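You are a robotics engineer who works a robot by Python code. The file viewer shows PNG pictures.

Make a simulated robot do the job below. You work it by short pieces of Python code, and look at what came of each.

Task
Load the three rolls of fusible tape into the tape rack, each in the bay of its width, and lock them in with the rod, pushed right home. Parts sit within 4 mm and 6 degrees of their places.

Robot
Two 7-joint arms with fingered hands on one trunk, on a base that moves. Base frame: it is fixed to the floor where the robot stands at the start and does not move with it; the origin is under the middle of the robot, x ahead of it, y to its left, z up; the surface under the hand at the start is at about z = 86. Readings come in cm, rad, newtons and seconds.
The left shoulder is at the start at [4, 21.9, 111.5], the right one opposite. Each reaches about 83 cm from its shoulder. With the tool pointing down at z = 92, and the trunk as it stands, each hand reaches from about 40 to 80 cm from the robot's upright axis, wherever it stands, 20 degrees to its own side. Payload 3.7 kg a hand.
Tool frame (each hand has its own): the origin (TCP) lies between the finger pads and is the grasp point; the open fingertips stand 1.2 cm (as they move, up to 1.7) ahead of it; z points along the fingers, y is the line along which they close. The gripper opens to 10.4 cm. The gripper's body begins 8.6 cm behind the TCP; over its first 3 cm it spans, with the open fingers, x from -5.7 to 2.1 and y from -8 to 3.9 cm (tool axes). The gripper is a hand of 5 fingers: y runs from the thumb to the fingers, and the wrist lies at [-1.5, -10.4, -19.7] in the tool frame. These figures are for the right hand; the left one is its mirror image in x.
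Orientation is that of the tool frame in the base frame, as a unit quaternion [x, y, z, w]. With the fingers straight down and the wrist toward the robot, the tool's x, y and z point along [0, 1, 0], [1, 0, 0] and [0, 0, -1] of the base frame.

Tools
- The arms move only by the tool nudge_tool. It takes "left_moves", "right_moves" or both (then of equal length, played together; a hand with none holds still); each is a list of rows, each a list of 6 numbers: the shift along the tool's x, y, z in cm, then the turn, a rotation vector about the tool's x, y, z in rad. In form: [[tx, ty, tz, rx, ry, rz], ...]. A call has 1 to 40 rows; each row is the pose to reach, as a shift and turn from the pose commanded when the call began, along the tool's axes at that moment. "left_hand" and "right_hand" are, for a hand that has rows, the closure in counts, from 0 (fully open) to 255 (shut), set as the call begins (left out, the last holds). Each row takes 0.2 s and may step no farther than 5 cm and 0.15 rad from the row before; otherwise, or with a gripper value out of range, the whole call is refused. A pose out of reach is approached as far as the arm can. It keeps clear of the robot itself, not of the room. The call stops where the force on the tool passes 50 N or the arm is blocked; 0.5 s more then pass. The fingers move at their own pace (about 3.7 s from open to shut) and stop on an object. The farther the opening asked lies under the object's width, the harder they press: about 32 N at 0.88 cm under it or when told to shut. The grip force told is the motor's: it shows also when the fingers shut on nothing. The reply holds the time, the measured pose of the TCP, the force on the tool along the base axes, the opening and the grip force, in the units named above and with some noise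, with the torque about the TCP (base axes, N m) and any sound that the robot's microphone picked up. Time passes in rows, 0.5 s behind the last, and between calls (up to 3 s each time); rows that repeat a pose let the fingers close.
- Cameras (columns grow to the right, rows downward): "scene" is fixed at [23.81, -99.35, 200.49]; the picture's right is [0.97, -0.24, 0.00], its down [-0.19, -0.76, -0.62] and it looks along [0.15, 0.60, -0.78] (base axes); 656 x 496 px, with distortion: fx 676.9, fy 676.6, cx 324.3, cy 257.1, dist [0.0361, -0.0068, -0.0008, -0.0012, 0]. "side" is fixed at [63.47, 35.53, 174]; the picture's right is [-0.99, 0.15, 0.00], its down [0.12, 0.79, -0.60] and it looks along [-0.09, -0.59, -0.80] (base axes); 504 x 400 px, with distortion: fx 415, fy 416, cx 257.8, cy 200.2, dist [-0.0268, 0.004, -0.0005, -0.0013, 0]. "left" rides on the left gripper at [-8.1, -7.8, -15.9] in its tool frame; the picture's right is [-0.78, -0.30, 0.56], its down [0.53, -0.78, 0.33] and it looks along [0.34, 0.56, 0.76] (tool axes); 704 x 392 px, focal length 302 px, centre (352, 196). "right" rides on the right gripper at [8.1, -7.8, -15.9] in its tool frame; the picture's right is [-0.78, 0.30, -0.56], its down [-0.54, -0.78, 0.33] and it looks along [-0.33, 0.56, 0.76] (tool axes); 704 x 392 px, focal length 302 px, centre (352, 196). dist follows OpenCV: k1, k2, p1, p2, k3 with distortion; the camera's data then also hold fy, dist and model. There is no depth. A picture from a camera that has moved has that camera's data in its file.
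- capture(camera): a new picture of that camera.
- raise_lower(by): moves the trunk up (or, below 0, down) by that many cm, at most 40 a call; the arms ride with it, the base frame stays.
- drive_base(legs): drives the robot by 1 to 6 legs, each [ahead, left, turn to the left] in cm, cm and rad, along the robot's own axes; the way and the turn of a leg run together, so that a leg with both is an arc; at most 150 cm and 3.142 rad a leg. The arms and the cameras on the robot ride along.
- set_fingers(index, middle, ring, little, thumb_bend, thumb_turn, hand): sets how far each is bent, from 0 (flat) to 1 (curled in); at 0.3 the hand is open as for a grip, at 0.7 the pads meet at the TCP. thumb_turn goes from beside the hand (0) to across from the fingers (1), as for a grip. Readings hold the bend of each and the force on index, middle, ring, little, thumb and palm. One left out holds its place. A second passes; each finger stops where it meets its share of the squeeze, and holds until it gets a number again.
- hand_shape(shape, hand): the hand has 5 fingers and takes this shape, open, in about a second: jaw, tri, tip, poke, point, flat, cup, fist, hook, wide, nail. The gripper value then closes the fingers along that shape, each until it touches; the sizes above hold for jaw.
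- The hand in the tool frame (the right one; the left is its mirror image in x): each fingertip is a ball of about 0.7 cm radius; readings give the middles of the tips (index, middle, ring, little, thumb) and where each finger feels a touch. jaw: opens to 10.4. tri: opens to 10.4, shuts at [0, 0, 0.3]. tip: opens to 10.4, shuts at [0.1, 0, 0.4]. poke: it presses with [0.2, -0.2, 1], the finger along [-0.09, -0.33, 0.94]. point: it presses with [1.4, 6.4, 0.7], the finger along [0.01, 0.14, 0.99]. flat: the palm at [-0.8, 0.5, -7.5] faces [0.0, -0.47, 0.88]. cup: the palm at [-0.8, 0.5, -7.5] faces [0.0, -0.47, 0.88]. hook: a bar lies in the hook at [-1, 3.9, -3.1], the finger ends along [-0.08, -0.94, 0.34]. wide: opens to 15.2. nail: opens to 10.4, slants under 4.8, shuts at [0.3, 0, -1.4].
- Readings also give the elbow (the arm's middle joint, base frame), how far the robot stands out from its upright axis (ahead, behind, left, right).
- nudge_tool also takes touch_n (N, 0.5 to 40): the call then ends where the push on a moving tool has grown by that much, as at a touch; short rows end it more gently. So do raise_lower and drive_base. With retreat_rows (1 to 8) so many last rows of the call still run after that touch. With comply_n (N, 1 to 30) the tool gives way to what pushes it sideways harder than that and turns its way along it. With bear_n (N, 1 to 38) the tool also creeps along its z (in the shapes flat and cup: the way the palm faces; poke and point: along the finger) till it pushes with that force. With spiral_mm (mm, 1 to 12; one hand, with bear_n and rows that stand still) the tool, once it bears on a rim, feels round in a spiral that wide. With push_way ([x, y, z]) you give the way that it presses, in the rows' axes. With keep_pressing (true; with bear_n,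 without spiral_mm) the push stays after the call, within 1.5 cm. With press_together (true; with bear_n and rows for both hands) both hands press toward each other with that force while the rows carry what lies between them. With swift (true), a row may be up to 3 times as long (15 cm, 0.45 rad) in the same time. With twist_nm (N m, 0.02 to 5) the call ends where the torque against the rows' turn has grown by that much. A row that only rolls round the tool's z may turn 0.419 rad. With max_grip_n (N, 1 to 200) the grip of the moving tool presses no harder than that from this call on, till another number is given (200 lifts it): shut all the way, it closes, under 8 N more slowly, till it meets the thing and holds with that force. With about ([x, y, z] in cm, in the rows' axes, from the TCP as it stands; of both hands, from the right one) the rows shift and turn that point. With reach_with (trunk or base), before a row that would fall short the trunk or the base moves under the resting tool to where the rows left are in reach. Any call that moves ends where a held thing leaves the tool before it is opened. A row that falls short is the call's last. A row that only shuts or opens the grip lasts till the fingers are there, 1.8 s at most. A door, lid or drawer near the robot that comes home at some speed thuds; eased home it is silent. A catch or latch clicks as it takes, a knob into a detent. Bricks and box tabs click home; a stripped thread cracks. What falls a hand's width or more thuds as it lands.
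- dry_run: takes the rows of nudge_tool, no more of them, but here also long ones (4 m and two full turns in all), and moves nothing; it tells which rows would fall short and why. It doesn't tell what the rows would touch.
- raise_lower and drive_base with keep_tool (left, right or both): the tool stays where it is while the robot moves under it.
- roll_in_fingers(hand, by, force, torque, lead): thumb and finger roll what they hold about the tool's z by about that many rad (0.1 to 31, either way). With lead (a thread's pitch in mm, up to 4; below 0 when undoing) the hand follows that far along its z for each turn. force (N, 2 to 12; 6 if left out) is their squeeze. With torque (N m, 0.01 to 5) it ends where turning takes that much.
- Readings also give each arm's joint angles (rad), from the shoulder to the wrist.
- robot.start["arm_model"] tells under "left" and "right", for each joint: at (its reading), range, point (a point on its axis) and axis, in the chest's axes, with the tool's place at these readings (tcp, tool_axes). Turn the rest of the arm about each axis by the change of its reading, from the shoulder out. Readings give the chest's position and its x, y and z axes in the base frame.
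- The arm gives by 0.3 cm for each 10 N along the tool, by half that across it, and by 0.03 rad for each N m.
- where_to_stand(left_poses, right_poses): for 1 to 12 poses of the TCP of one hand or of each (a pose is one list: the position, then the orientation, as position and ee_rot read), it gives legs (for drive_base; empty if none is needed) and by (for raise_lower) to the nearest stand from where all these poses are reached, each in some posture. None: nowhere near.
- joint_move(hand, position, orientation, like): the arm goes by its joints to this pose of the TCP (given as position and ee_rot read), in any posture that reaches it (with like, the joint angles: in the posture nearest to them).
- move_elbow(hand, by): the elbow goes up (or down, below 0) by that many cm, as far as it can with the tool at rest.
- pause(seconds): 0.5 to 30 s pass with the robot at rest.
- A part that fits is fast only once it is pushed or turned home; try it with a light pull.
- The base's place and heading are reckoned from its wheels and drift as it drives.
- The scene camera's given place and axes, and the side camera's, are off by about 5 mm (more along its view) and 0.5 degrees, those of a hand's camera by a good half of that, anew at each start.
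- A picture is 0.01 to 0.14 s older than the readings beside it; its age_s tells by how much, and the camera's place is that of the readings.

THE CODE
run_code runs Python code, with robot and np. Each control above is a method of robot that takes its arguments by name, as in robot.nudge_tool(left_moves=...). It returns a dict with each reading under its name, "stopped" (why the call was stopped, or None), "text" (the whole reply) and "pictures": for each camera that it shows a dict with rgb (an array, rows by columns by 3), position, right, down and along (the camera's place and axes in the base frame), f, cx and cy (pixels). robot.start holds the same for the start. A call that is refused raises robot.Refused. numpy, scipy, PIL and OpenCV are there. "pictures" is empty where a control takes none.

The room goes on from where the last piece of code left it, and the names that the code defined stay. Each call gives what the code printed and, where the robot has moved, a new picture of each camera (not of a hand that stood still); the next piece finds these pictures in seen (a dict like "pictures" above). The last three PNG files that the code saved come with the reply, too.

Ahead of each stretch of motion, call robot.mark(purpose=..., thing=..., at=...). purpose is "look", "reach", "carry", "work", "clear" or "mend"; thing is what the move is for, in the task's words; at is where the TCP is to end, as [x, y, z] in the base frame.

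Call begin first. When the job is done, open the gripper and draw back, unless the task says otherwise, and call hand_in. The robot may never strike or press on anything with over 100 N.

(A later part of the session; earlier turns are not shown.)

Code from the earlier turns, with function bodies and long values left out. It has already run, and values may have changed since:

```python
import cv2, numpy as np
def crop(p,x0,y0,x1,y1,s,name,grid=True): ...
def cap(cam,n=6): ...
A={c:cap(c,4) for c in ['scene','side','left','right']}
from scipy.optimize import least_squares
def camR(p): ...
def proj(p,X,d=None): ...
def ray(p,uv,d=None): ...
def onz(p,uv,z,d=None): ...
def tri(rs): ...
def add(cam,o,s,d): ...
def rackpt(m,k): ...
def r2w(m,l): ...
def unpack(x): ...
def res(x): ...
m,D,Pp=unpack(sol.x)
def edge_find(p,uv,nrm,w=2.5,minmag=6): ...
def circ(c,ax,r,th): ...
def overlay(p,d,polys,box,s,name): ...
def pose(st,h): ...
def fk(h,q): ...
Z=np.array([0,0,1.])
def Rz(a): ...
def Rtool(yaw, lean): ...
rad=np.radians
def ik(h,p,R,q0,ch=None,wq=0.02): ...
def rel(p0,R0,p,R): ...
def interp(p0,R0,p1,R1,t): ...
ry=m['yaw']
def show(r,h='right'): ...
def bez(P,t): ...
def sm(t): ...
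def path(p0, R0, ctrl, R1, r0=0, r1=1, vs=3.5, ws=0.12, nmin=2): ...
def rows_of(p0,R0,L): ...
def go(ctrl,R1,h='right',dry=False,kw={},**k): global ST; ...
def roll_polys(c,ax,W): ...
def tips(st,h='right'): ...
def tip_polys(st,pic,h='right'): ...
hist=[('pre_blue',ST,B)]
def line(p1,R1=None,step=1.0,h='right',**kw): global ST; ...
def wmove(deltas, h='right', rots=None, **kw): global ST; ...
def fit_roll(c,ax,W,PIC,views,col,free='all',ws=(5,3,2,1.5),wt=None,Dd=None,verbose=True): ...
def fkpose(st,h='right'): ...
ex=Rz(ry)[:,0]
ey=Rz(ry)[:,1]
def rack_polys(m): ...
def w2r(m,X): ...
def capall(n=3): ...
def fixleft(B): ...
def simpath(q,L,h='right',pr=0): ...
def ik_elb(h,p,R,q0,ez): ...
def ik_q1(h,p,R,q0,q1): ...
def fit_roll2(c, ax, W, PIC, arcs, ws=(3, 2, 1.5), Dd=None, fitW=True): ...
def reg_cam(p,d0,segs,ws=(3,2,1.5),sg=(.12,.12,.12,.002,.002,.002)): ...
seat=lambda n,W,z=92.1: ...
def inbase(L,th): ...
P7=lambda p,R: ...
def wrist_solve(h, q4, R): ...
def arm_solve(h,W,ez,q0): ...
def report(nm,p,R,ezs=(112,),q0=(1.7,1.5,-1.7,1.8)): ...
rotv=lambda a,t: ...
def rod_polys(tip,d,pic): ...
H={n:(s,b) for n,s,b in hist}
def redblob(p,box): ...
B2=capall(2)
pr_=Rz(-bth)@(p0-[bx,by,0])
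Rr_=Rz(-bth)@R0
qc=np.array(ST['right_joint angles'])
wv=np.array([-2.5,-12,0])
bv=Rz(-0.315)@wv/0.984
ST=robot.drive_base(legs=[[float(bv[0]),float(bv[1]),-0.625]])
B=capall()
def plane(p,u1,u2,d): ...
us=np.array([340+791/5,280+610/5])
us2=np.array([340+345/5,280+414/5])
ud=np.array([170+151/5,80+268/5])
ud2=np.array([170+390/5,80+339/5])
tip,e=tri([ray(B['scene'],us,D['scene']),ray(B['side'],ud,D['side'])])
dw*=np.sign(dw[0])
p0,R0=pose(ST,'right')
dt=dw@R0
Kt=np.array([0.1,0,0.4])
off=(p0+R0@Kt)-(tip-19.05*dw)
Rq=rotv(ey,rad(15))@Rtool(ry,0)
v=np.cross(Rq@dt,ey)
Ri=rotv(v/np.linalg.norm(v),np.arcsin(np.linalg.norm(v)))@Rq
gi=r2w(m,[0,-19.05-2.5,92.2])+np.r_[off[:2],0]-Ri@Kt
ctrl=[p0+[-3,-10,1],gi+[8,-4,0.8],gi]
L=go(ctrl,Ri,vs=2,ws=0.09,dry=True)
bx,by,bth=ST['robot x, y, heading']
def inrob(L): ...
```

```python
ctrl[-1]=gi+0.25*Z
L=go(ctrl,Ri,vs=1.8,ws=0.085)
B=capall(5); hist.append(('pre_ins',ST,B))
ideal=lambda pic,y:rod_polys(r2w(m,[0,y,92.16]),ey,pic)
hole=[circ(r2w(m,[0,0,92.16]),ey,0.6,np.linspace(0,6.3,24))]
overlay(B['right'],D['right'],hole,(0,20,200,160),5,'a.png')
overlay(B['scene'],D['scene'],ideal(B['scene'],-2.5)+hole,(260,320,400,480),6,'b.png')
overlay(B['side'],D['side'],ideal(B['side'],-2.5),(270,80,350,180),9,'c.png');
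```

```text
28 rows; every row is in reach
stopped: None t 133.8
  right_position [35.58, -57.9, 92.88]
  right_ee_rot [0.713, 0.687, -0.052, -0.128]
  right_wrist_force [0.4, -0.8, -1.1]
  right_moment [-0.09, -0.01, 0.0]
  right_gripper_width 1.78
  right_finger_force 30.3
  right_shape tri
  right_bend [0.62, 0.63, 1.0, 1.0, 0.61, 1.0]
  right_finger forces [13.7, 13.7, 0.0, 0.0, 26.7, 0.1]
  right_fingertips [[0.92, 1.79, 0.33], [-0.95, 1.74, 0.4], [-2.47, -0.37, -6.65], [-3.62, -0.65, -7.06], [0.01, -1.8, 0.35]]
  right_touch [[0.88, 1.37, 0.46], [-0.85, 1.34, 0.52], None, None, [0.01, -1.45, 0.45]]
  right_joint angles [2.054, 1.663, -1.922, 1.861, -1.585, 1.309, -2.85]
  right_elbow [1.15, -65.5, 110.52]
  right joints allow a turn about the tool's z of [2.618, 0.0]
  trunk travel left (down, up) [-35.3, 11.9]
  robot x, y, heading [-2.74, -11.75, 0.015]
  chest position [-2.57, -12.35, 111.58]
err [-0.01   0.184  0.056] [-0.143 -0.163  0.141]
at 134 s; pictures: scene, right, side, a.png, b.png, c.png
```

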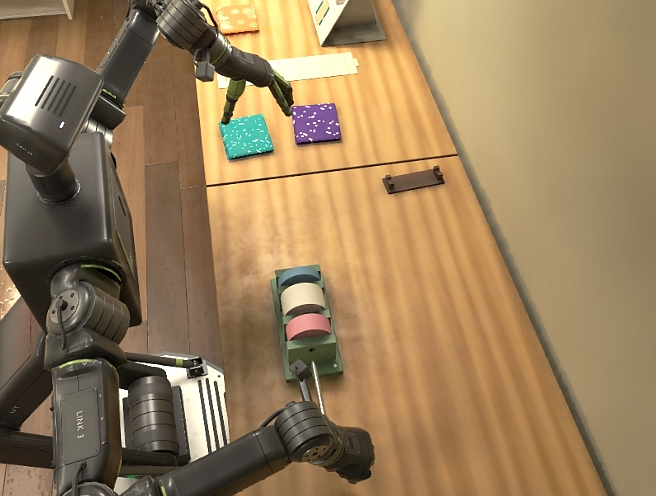

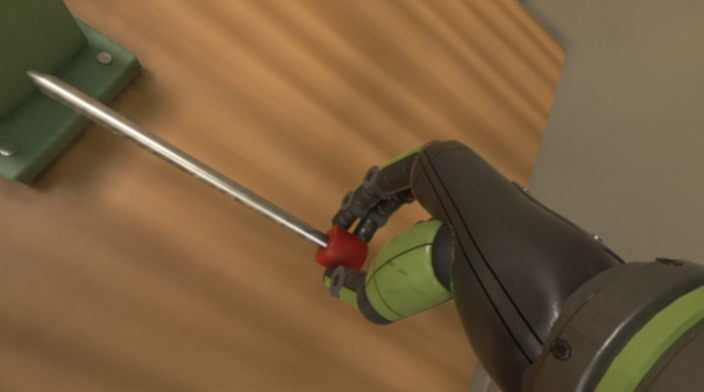

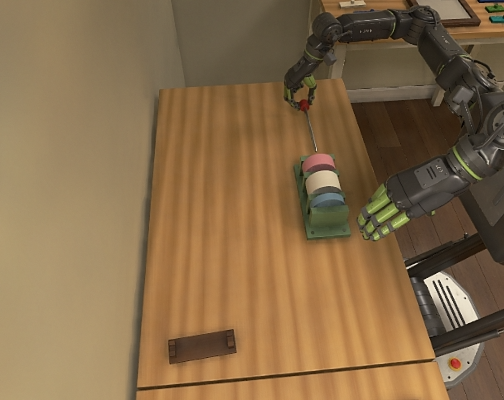

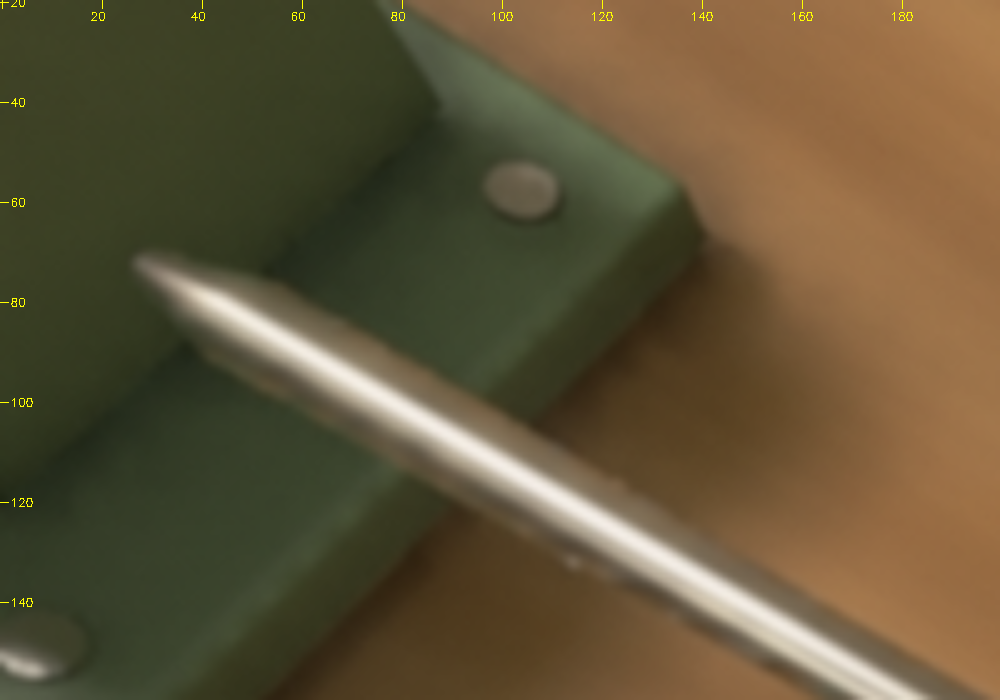

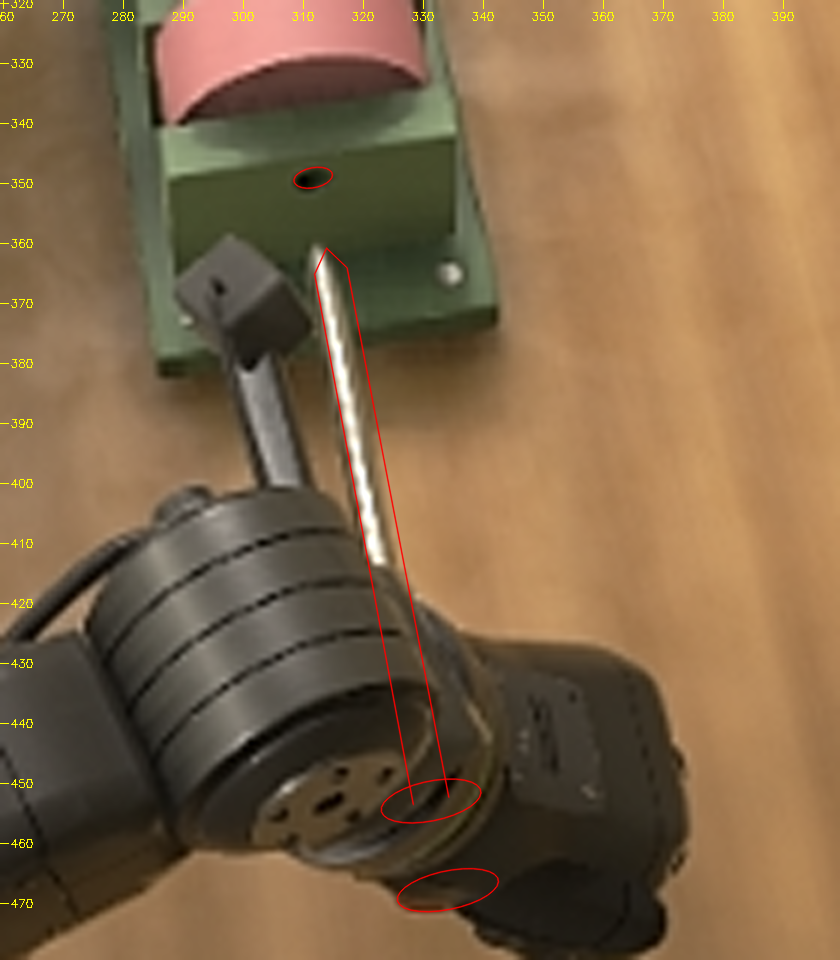

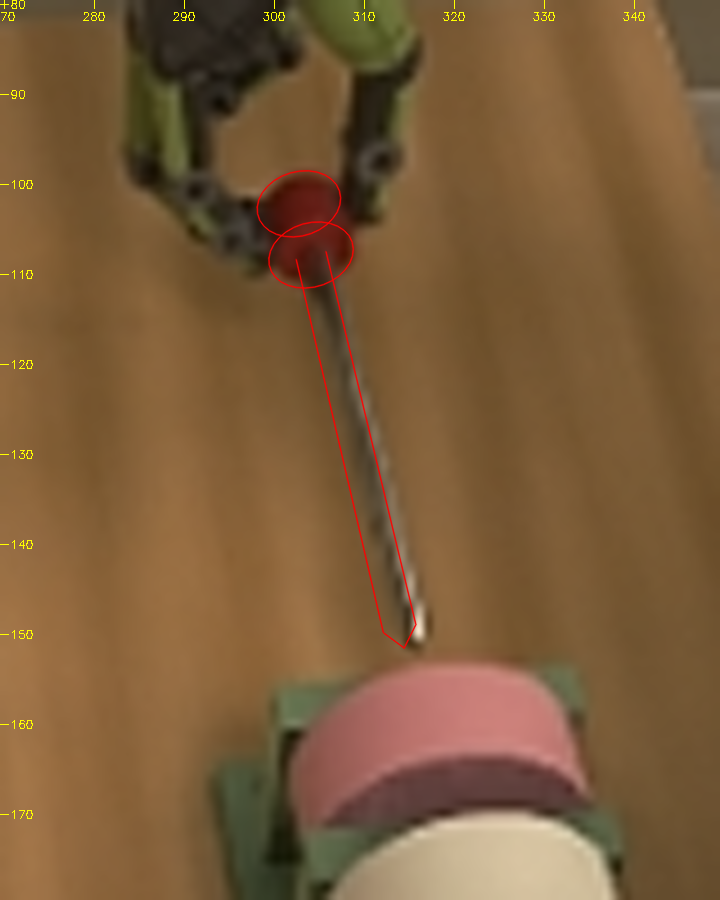

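```python
def dark_centroid(p,u,r=5):
    x0,y0=int(u[0])-r,int(u[1])-r+1; im=p['rgb'][y0:y0+2*r-1,x0:x0+2*r+1,1].astype(float); bg=np.median(im); w=np.clip(bg*0.8-im,0,bg*0.25)
    yy,xx=np.mgrid[:im.shape[0],:im.shape[1]]; return np.array([x0+.5+(w*xx).sum()/w.sum(),y0+.5+(w*yy).sum()/w.sum()])
def ony(p,u,y,d):
    c,v=ray(p,u,d); c=w2r(m,c); v=v@Rz(ry); return c+v*(y-c[1])/v[1]
for u,y in (((312.1,349.9),0),((307.4,324.7),m['w1a']),((301.6,294.9),m['w2a'])):
    uu=dark_centroid(A['scene'],u); print(uu,ony(A['scene'],uu,y,D['scene']))
uu=dark_centroid(H['pre_pink'][1]['side'],(318,163.5),4); print(uu,ony(A['side'],uu,m['w0b'],D['side']))
us=np.array([312.8,360.5]); ud=np.array([316.55,152.1])
tip,e=tri([ray(B['scene'],us,D['scene']),ray(B['side'],ud,D['side'])]); print('tip',w2r(m,tip),e)
kb=redblob(B['side'],(294,94,314,116))[0]; print(kb,'knob',ony(B['side'],kb,w2r(m,tip)[1]-19.05,D['side']),ony(B['side'],(304.5,105.0),w2r(m,tip)[1]-19.05,D['side']))
p0,R0=pose(ST,'right'); print('knob by readings',w2r(m,p0+R0@Kt))
# hand camera registered on the rack's near corner and screws
pts=[(('s',1,-1),(104.3,57.8)),(('s',-1,-1),(7.5,148.3)),(('b',1,-1),(137,57.3)),(('wb',0,1,-1),(88.3,41)),(('bb',1,-1),(141.3,67.8))]
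f=lambda d:np.r_[np.concatenate([proj(B['right'],rackpt(m,k),d)[0]-u for k,u in pts]),(d-D['right'])/np.array([.4,.4,.4,.004,.004,.004])]
dd=least_squares(f,D['right']).x; print(f(dd),(camR(B['right'])@(dd-D['right'])[:3])@Rz(ry))
tip3,e=tri([ray(B['scene'],us,D['scene']),ray(B['side'],ud,D['side']),ray(B['right'],(26.8,71.7),dd)]); print('tip3',w2r(m,tip3),e)
kr=redblob(B['right'],(305,215,380,280))[0]; k3,e=tri([ray(B['side'],(304.5,105.0),D['side']),ray(B['right'],(341.5,248),dd)]); print(kr,'knob3',w2r(m,k3),e)
```

```text
[312.194 349.951] [-0.004  0.    92.048]
[307.546 324.98 ] [ 0.01   5.521 92.075]
[301.724 294.933] [-0.018 12.556 92.151]
[318.374 163.462] [-0.185  1.701 92.211]
tip [-0.336 -2.325 92.283] [np.float64(0.06594798768126192), np.float64(0.06594798768125873)]
[304.42  105.373] knob [ -0.145 -21.375  92.244] [ -0.157 -21.375  92.385]
knob by readings [  0.161 -21.709  92.505]
[ 0.11   0.741  0.457  0.663 -0.925 -0.766  0.441 -0.06  -0.392 -0.769 -0.965  0.057 -0.125  0.536 -0.105 -0.57 ] [-0.205  0.315 -0.105]
tip3 [-0.313 -2.343 92.27 ] [np.float64(0.04212797569382311), np.float64(0.0932363803517933), np.float64(0.057156489398855315)]
[340.536 250.951] knob3 [  0.013 -21.071  92.722] [np.float64(0.10315794645269229), np.float64(0.10315794645268875)]
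at 134 s; pictures: none, as the robot has not moved
```

```python
robot.mark(purpose='work',thing='rod, pushed through the rolls in the tape rack',at=[float(x) for x in r2w(m,[0.2,-1.6,92.5])])
sh=0.13*ex-0.25*Z; rv=Rz(ry)@np.array([0.007,0,-0.007])
ys=[0.4,0.9,1.4,1.8,2.1,2.35,2.6,2.9,3.3]+list(np.arange(3.8,10.4,0.5))
wmove([sh*min(1,(i+1)/3)+y*ey for i,y in enumerate(ys)],rots=[rv*min(1,(i+1)/3) for i in range(len(ys))],touch_n=3.5)
B=capall(4)
yy=w2r(m,ST['right_position'])[1]+21.83-2.33; print('tip y',yy)
overlay(B['right'],D['right'],[],(0,20,420,330),2,'a.png')
overlay(B['scene'],D['scene'],ideal(B['scene'],yy),(260,280,400,440),6,'b.png')
overlay(B['side'],D['side'],ideal(B['side'],yy),(270,80,350,180),9,'c.png');
```

```text
stopped: None t 138.8
  right_position [36.6, -47.79, 92.39]
  right_ee_rot [0.716, 0.684, -0.049, -0.131]
  right_wrist_force [-0.2, 0.7, -1.0]
  right_moment [-0.04, -0.01, -0.02]
  right_gripper_width 1.77
  right_finger_force 30.3
  right_shape tri
  right_bend [0.62, 0.63, 1.0, 1.0, 0.61, 1.0]
  right_finger forces [13.6, 13.8, 0.1, 0.1, 26.7, 0.1]
  right_fingertips [[0.92, 1.79, 0.33], [-0.95, 1.74, 0.4], [-2.47, -0.37, -6.65], [-3.62, -0.65, -7.06], [0.01, -1.8, 0.35]]
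  right_touch [[0.81, 1.36, 0.56], [-0.87, 1.3, 0.31], None, None, [-0.02, -1.3, 0.42]]
  right_joint angles [1.976, 1.52, -1.902, 2.089, -1.67, 1.251, -2.463]
  right_elbow [5.62, -65.43, 112.35]
  right joints allow a turn about the tool's z of [5.585, -0.349]
  trunk travel left (down, up) [-35.3, 11.9]
  robot x, y, heading [-2.74, -11.75, 0.015]
  chest position [-2.55, -12.3, 111.58]
tip y 7.807396000868293
at 139 s; pictures: scene, right, side, a.png, b.png, c.png
```

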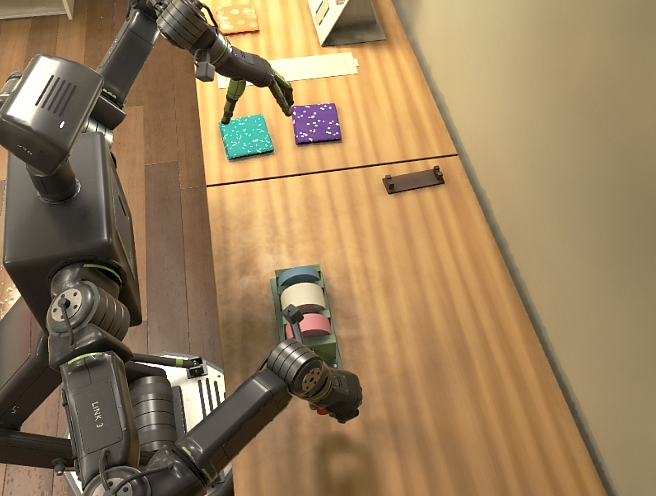

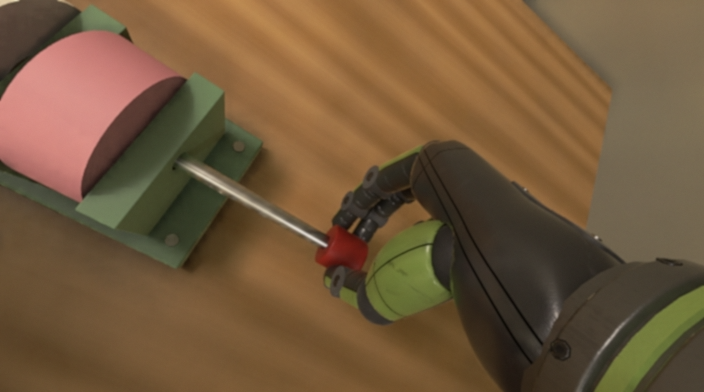

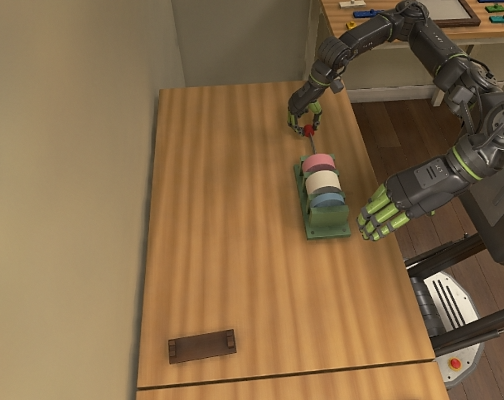

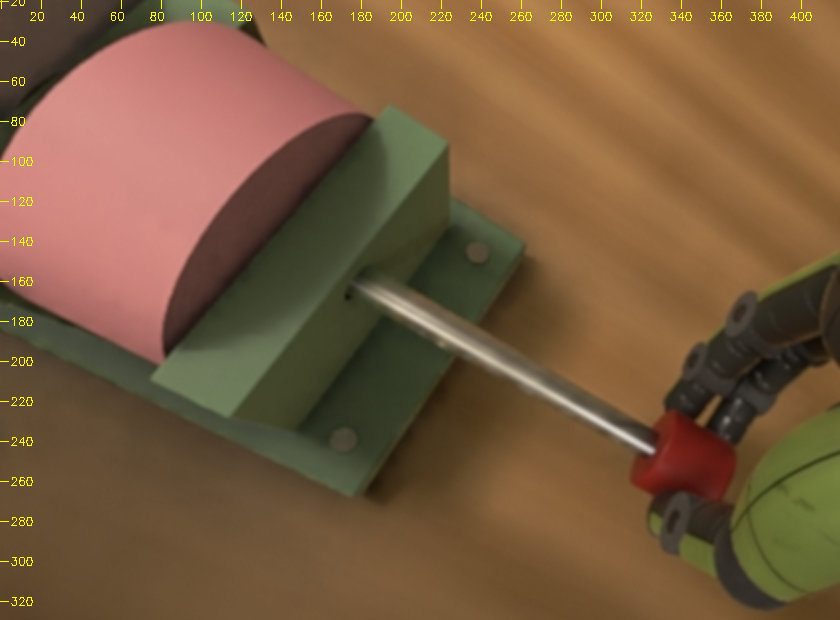

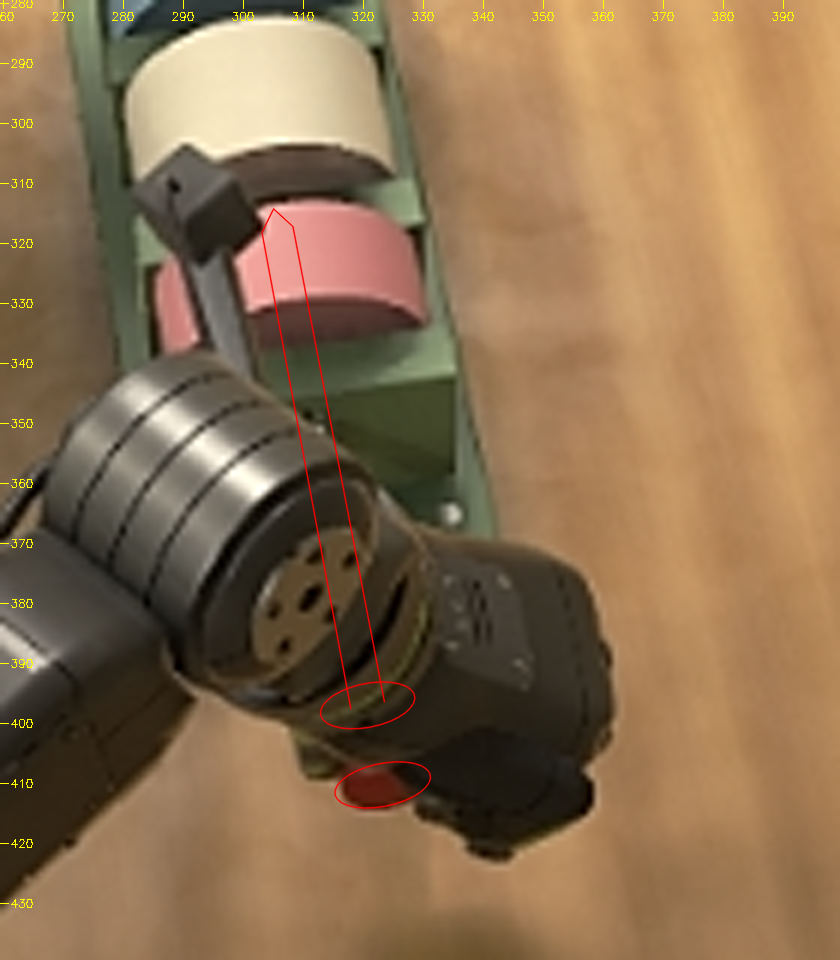

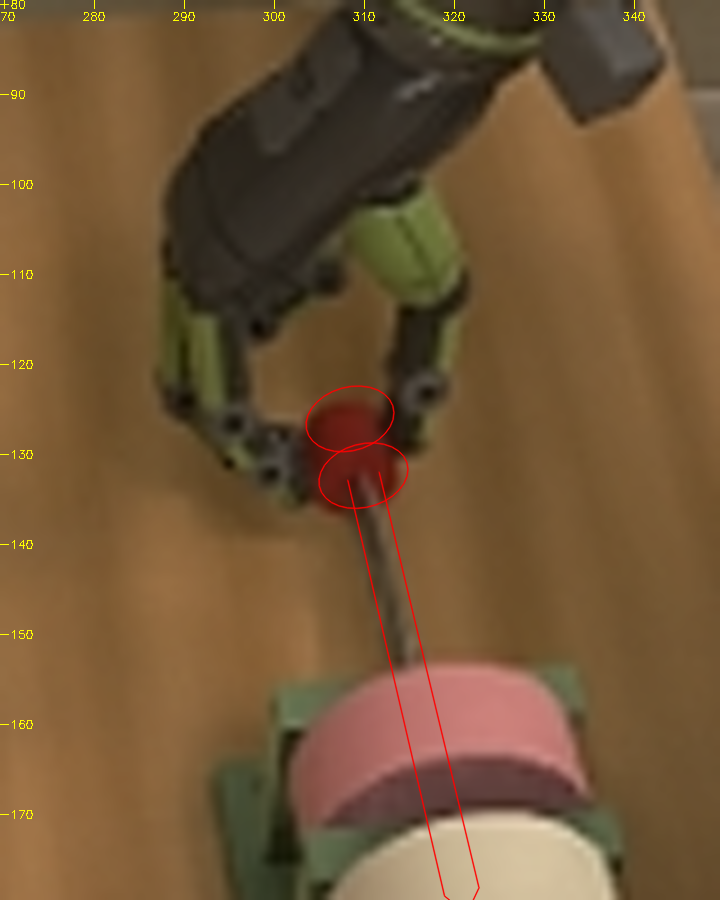

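```python
ys=list(np.arange(0.5,8.6,0.5))+[8.8,9.05,9.3,9.5,9.7,9.9,10.1]
wmove([-0.12*ex*min(1,(i+1)/6)+y*ey for i,y in enumerate(ys)],touch_n=5)
print([l for l in ST['text'].split('\n') if not l.startswith(('left','right'))])
B=capall(4); hist.append(('ins1',ST,B))
yy=w2r(m,ST['right_position'])[1]+21.83-2.33; print('tip y',yy)
overlay(B['right'],D['right'],[],(250,160,420,330),6,'a.png')
overlay(B['scene'],D['scene'],[],(260,280,400,440),6,'b.png');
```

```text
stopped: stopped in row 13 (right hand): the force on the tool changed by as much as was asked; the commanded pose now lies on the row's line, as far along as the tool got t 141.9
  right_position [36.81, -42.03, 92.7]
  right_ee_rot [0.716, 0.684, -0.049, -0.132]
  right_wrist_force [-0.6, 2.4, 2.1]
  right_moment [-0.06, 0.04, 0.0]
  right_gripper_width 1.77
  right_finger_force 30.3
  right_shape tri
  right_bend [0.62, 0.63, 1.0, 1.0, 0.61, 1.0]
  right_finger forces [14.2, 13.8, 0.0, 0.0, 27.9, 0.0]
  right_fingertips [[0.92, 1.79, 0.33], [-0.95, 1.74, 0.4], [-2.47, -0.37, -6.65], [-3.62, -0.65, -7.06], [0.01, -1.8, 0.35]]
  right_touch [[0.87, 1.4, 0.49], [-0.93, 1.28, 0.34], None, None, [-0.01, -1.39, 0.4]]
  right_joint angles [1.939, 1.4, -1.874, 2.176, -1.714, 1.25, -2.244]
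  right_elbow [9.04, -64.59, 113.63]
  right joints allow a turn about the tool's z of [5.585, -0.524]
  trunk travel left (down, up) [-35.3, 11.9]
  robot x, y, heading [-2.74, -11.75, 0.015]
  chest position [-2.43, -12.19, 111.45]
  stopped in row 13 (right hand) the force on the tool changed by as much as was asked; the commanded pose now lies on the row's line, as far along as the tool got
['t: 141.9', 'trunk travel left (down, up): [-35.3, 11.9]', 'robot x, y, heading: [-2.74, -11.75, 0.015]', 'stands out: [45.4, 37.3, 47.8, 59.8]', 'chest position: [-2.43, -12.19, 111.45]', 'chest axes: [[0.9999, 0.0123, -0.0008], [-0.0123, 0.9999, 0.0006], [0.0008, -0.0005, 1.0]]', "stopped in row 13 (right hand): the force on the tool changed by as much as was asked; the commanded pose now lies on the row's line, as far along as the tool got"]
tip y 13.569232930259806
at 142 s; pictures: scene, right, side, a.png, b.png
```

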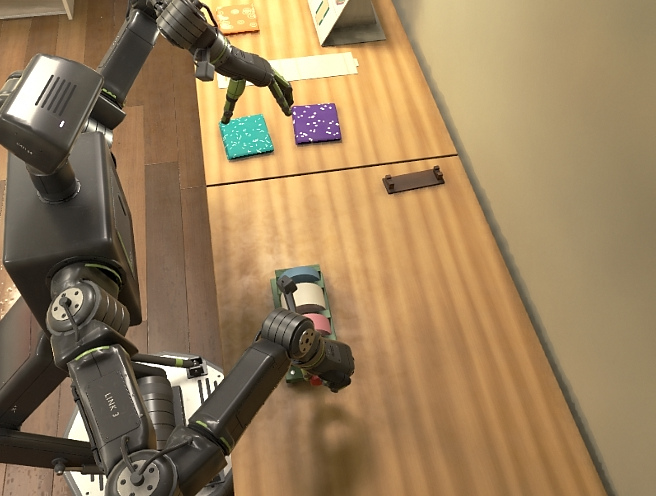

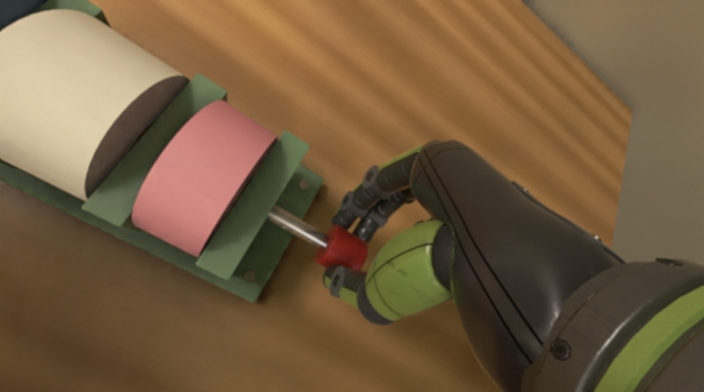

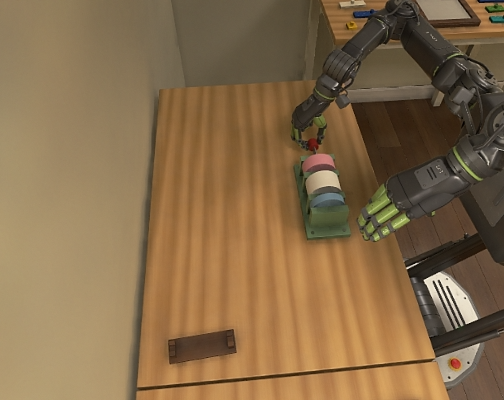

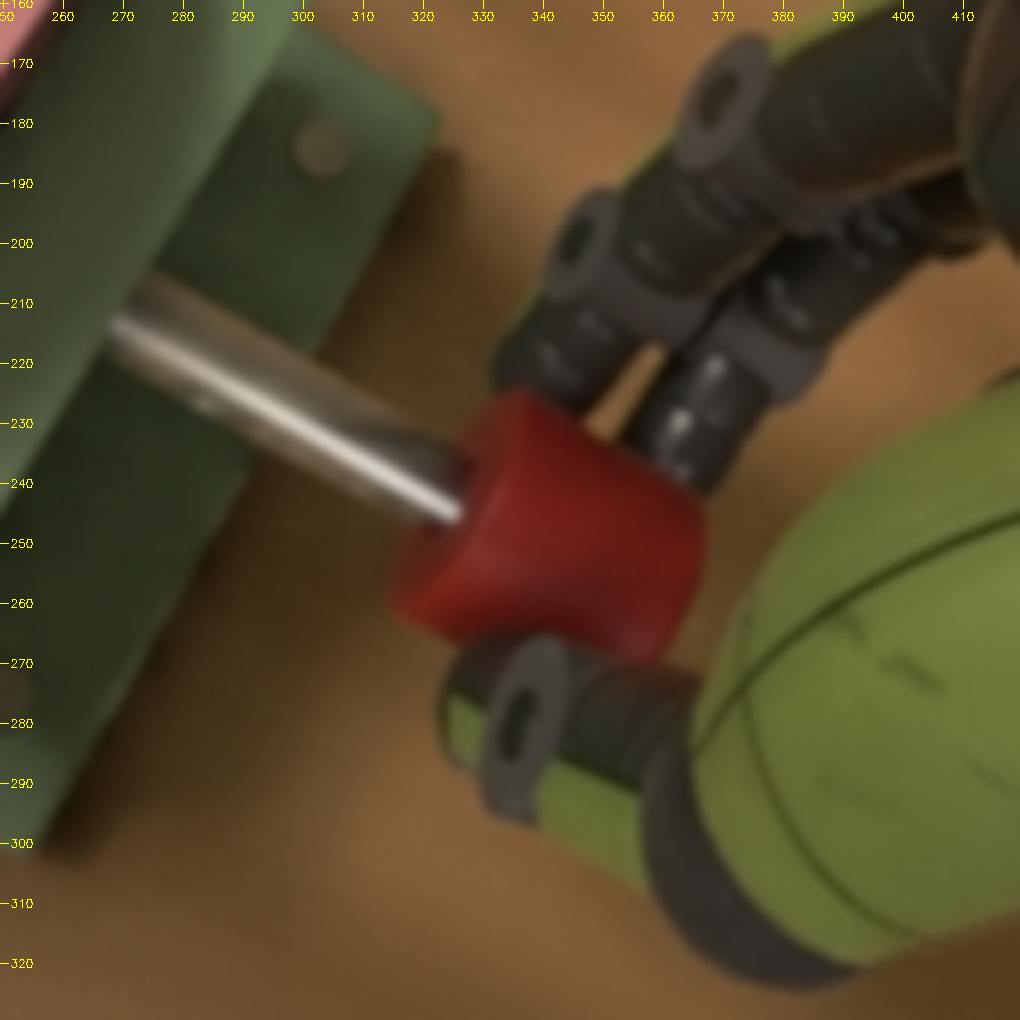

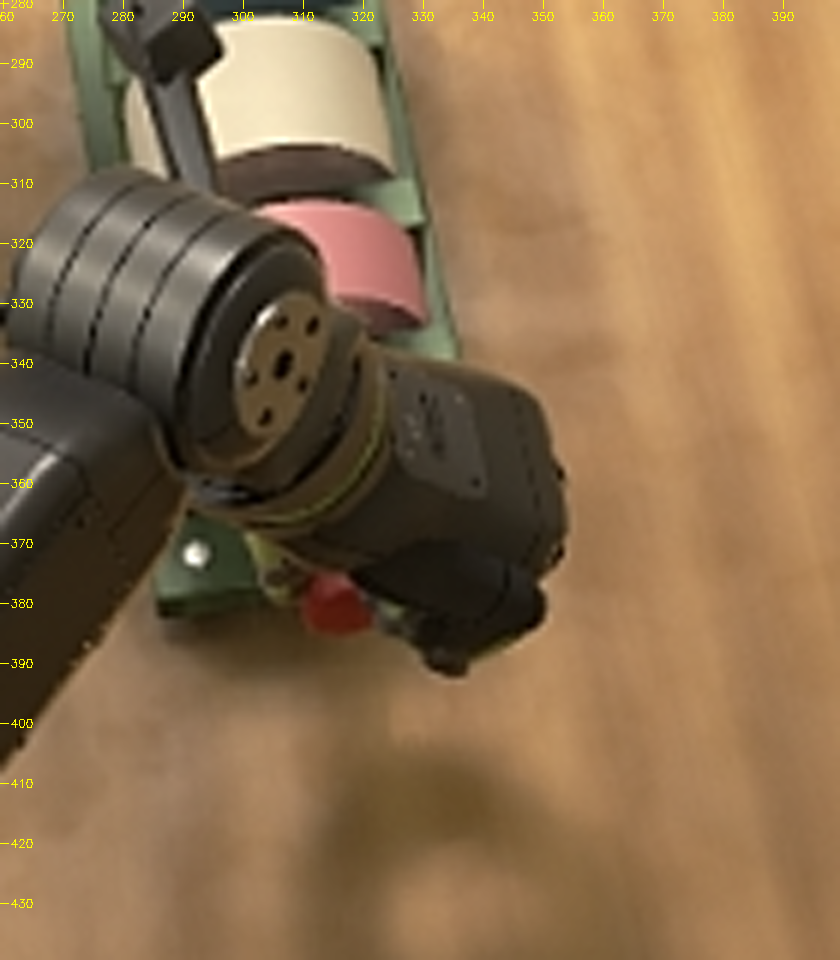

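```python
ys=[0.3,0.7,1.1,1.5,1.9,2.3,2.7,3.0,3.3,3.55,3.75,3.95,4.15,4.3,4.45]
wmove([(0.1*Z-0.03*ex)*min(1,(i+1)/2)+y*ey for i,y in enumerate(ys)],touch_n=12)
print([l for l in ST['text'].split('\n') if not l.startswith(('left','right'))][6:])
B=capall(4); hist.append(('ins2',ST,B))
yy=w2r(m,ST['right_position'])[1]+21.83-2.33; print('tip y',yy)
overlay(B['right'],D['right'],[],(250,160,420,330),6,'a.png')
overlay(B['scene'],D['scene'],[],(260,280,400,440),6,'b.png');
```

```text
stopped: None t 145.3
  right_position [36.9, -38.05, 92.67]
  right_ee_rot [0.718, 0.682, -0.049, -0.132]
  right_wrist_force [0.6, -5.9, 1.6]
  right_moment [0.01, -0.02, -0.13]
  right_gripper_width 1.78
  right_finger_force 29.9
  right_shape tri
  right_bend [0.62, 0.63, 1.0, 1.0, 0.62, 1.0]
  right_finger forces [19.8, 14.2, 0.1, 0.0, 28.5, 0.0]
  right_fingertips [[0.93, 1.7, 0.37], [-0.95, 1.74, 0.4], [-2.47, -0.37, -6.65], [-3.62, -0.65, -7.06], [0.01, -1.8, 0.35]]
  right_touch [[0.95, 1.43, 0.43], [-0.95, 1.28, 0.44], None, None, [0.04, -1.37, 0.49]]
  right_joint angles [1.915, 1.283, -1.855, 2.217, -1.747, 1.258, -2.075]
  right_elbow [12.47, -63.83, 114.88]
  right joints allow a turn about the tool's z of [5.411, -0.524]
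  trunk travel left (down, up) [-35.3, 11.9]
  robot x, y, heading [-2.74, -11.76, 0.015]
  chest position [-2.35, -12.29, 111.51]
[]
tip y 17.54704832566216
at 145 s; pictures: scene, right, side, a.png, b.png
```

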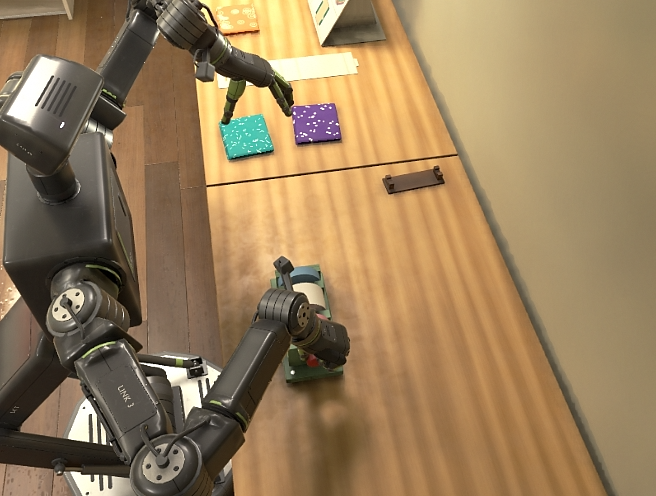

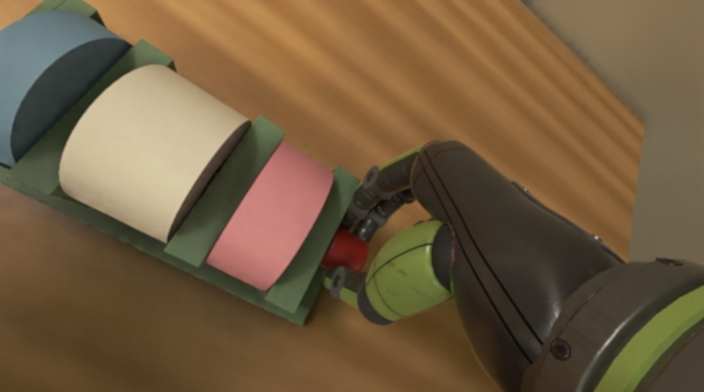

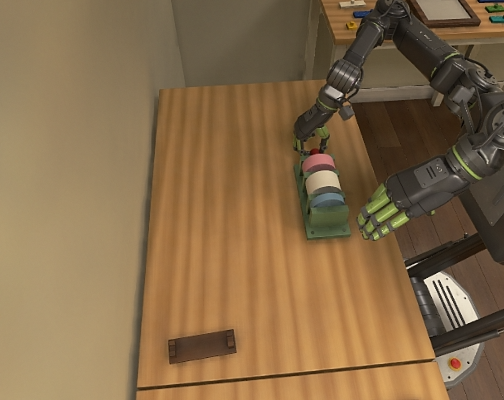

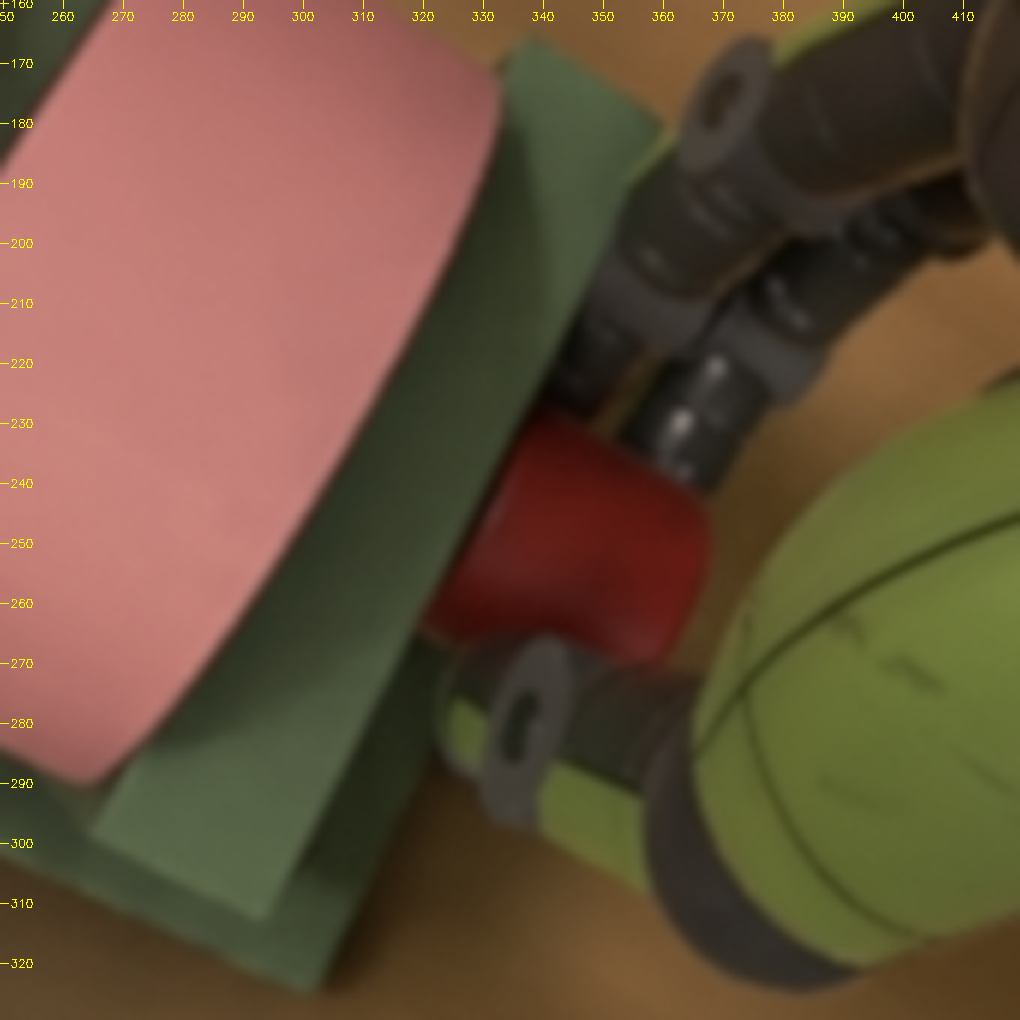

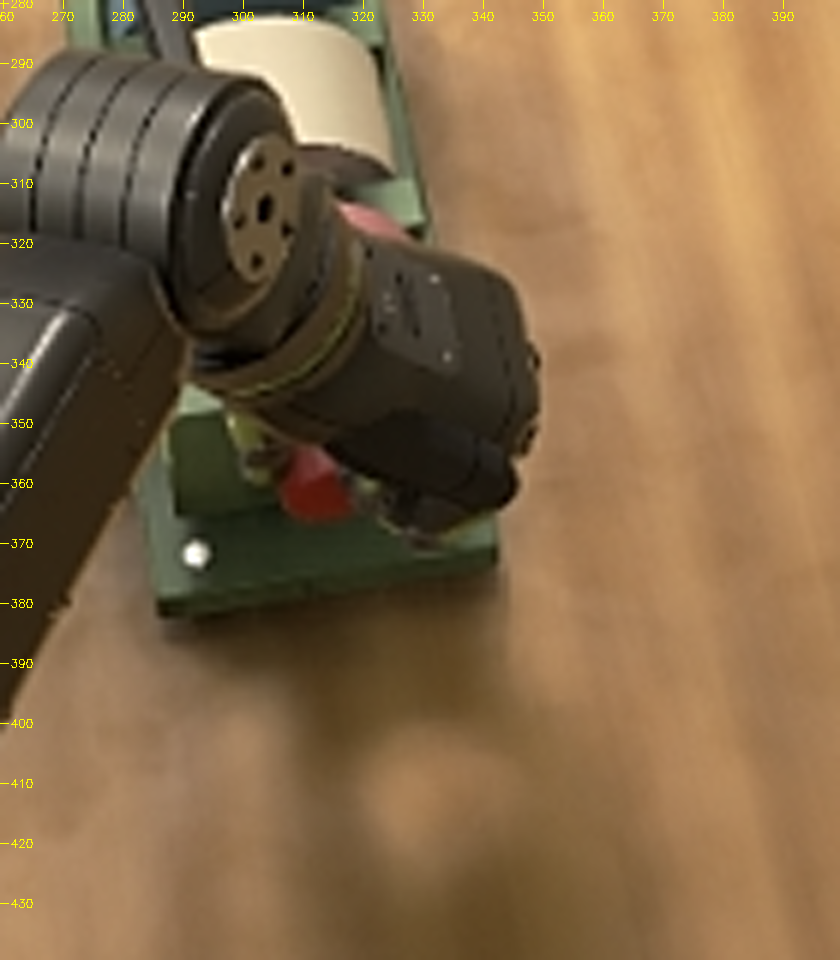

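```python
p0,R0=pose(ST,'right')
rv=R0[:,1]*rad(22)
ys=[-0.1,-0.15,-0.15,-0.15,-0.2,-0.7,-1.5,-2.3,-2.9,-3.1]; fr=[0,0,0,0,0,.15,.42,.7,.92,1]
print(robot.dry_run(right_moves=[[float(x) for x in np.r_[R0.T@(y*ey),R0.T@rv*t]] for y,t in zip(ys,fr)])['text'])
robot.mark(purpose='work',thing='rod, pushed right home',at=[float(x) for x in p0-2.3*ey])
wmove([y*ey for y in ys],rots=[rv*t for t in fr],right_hand=165)
B=capall(4); hist.append(('released',ST,B))
overlay(B['right'],D['right'],[],(220,140,420,330),5,'a.png')
overlay(B['scene'],D['scene'],[],(270,310,370,400),9,'b.png');
print(w2r(m,tips(ST)))
```

```text
every row is in reach
right fingertips at the last pose, as now bent (base frame): [[38.4, -39.9, 92.2], [38.2, -41.5, 91.4], [37.4, -46.2, 97.1], [37.1, -47.5, 97.1], [34.9, -40.7, 92.8]]
stopped: None t 147.5
  right_position [36.76, -40.97, 92.53]
  right_ee_rot [0.711, 0.647, 0.09, -0.26]
  right_wrist_force [0.4, 0.4, -0.5]
  right_moment [0.02, -0.02, 0.02]
  right_gripper_width 3.91
  right_finger_force 0.1
  right_shape tri
  right_bend [0.56, 0.56, 0.95, 0.96, 0.55, 1.0]
  right_finger forces [0.0, 0.0, 0.0, 0.0, 0.0, 0.1]
  right_fingertips [[0.88, 2.6, 0.41], [-0.88, 2.63, 0.35], [-2.48, -0.71, -5.61], [-3.65, -0.81, -6.23], [-0.01, -2.6, 0.21]]
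  right_joint angles [1.833, 1.55, -1.841, 2.11, -1.466, 0.977, -2.346]
  right_elbow [4.76, -65.4, 111.7]
  right joints allow a turn about the tool's z of [5.585, -0.349]
  trunk travel left (down, up) [-35.3, 11.9]
  robot x, y, heading [-2.74, -11.75, 0.015]
  chest position [-2.48, -12.07, 111.6]
[[  2.878  -3.821  91.932]
 [  2.76   -5.398  91.158]
 [  0.807  -9.733  96.318]
 [  0.751 -11.06   96.326]
 [ -2.183  -4.872  93.006]]
at 148 s; pictures: scene, right, side, a.png, b.png
```

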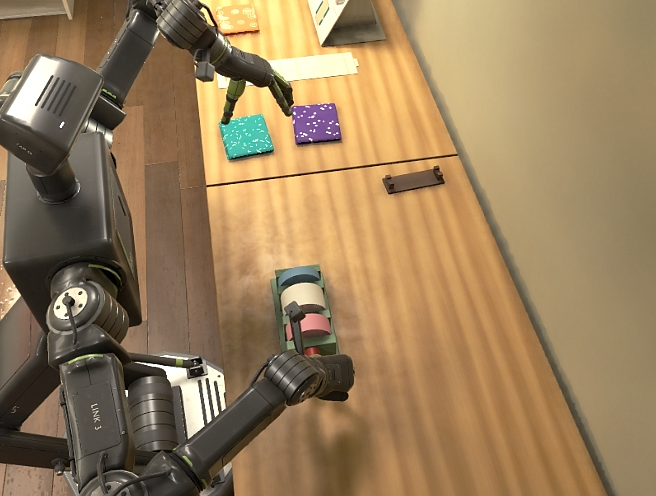

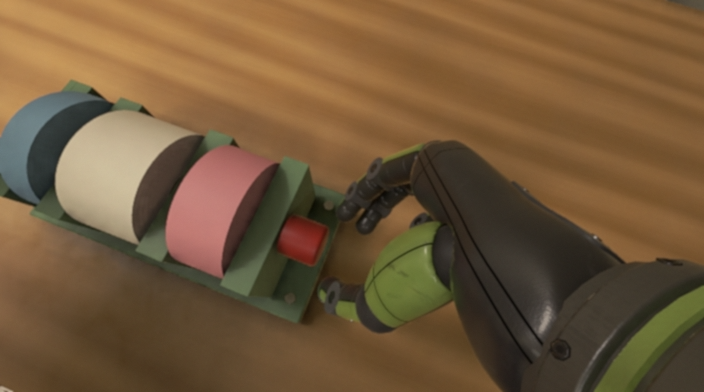

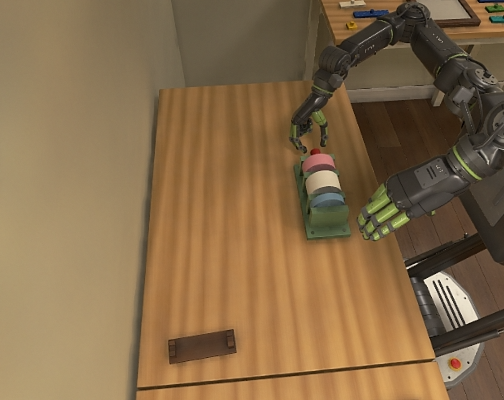

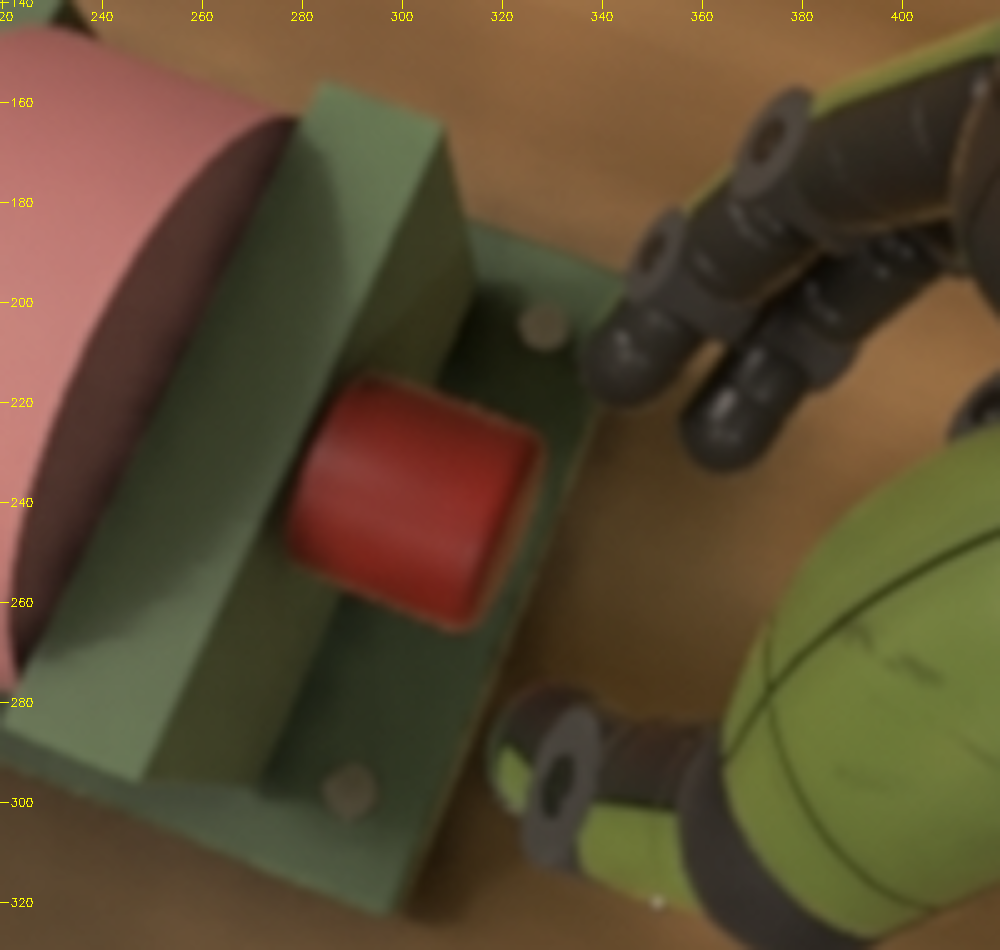

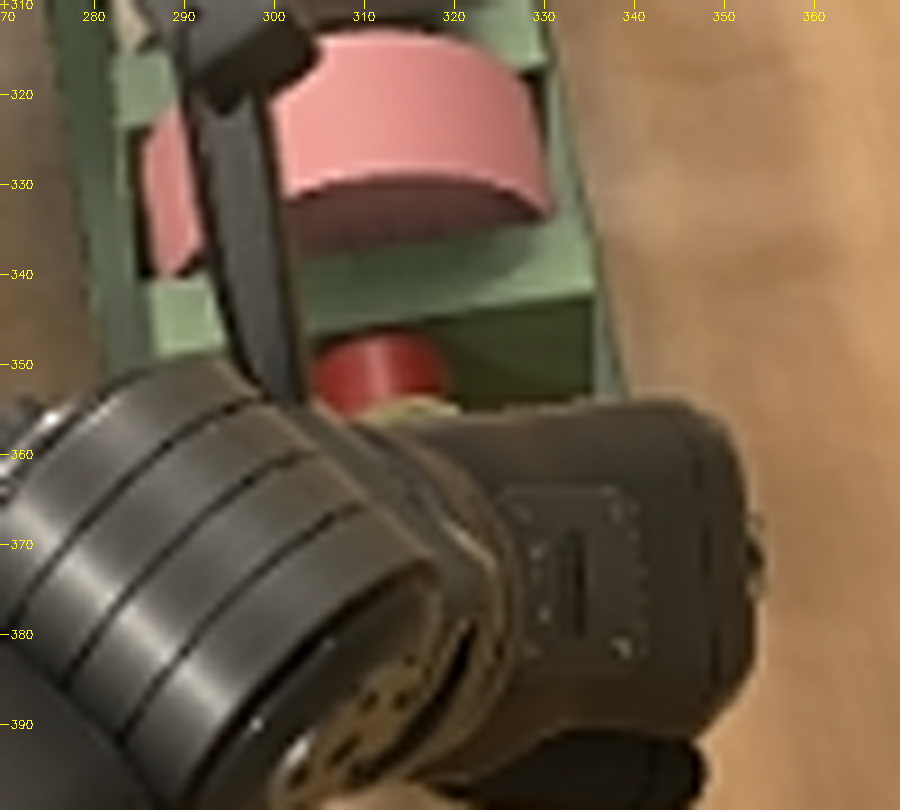

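```python
ys=[0]*6+[0.15,0.3,0.45,0.6,0.72,0.84,0.96,1.08,1.2,1.3,1.4,1.5]
wmove([y*ey-0.15*ex*min(1,(i+1)/6) for i,y in enumerate(ys)],right_hand=248,max_grip_n=8,touch_n=12)
print([l for l in ST['text'].split('\n') if not l.startswith(('left','right'))][6:])
B=capall(4); hist.append(('pressed',ST,B))
overlay(B['right'],D['right'],[],(220,140,420,330),5,'a.png')
overlay(B['scene'],D['scene'],[],(270,310,370,400),9,'b.png');
print(w2r(m,tips(ST)))
```

```text
stopped: stopped in row 12 (right hand): the force on the tool changed by as much as was asked; the commanded pose now lies on the row's line, as far along as the tool got t 151.9
  right_position [36.79, -40.87, 92.69]
  right_ee_rot [0.715, 0.644, 0.089, -0.257]
  right_wrist_force [-1.0, -5.0, 0.2]
  right_moment [-0.06, 0.0, -0.06]
  right_gripper_width 0.37
  right_finger_force 0.0
  right_shape tri
  right_bend [0.7, 0.69, 0.95, 0.96, 0.69, 1.0]
  right_finger forces [4.5, 0.0, 0.1, 0.1, 0.0, 0.0]
  right_fingertips [[0.83, 0.84, 0.28], [-0.91, 0.77, 0.46], [-2.48, -0.71, -5.61], [-3.7, -0.78, -6.21], [-0.05, -0.92, 0.29]]
  right_touch [[1.35, 0.7, 1.1], None, None, None, None]
  right_joint angles [1.826, 1.55, -1.831, 2.124, -1.485, 0.983, -2.323]
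  right_elbow [4.76, -65.4, 111.7]
  right joints allow a turn about the tool's z of [5.585, -0.349]
  trunk travel left (down, up) [-35.3, 11.9]
  robot x, y, heading [-2.74, -11.75, 0.015]
  chest position [-2.35, -12.18, 111.53]
  stopped in row 12 (right hand) the force on the tool changed by as much as was asked; the commanded pose now lies on the row's line, as far along as the tool got
["stopped in row 12 (right hand): the force on the tool changed by as much as was asked; the commanded pose now lies on the row's line, as far along as the tool got"]
[[  1.235  -3.891  92.619]
 [  0.952  -5.345  91.686]
 [  0.782  -9.609  96.513]
 [  0.733 -10.969  96.483]
 [ -0.557  -4.703  92.653]]
at 152 s; pictures: scene, right, side, a.png, b.png
```

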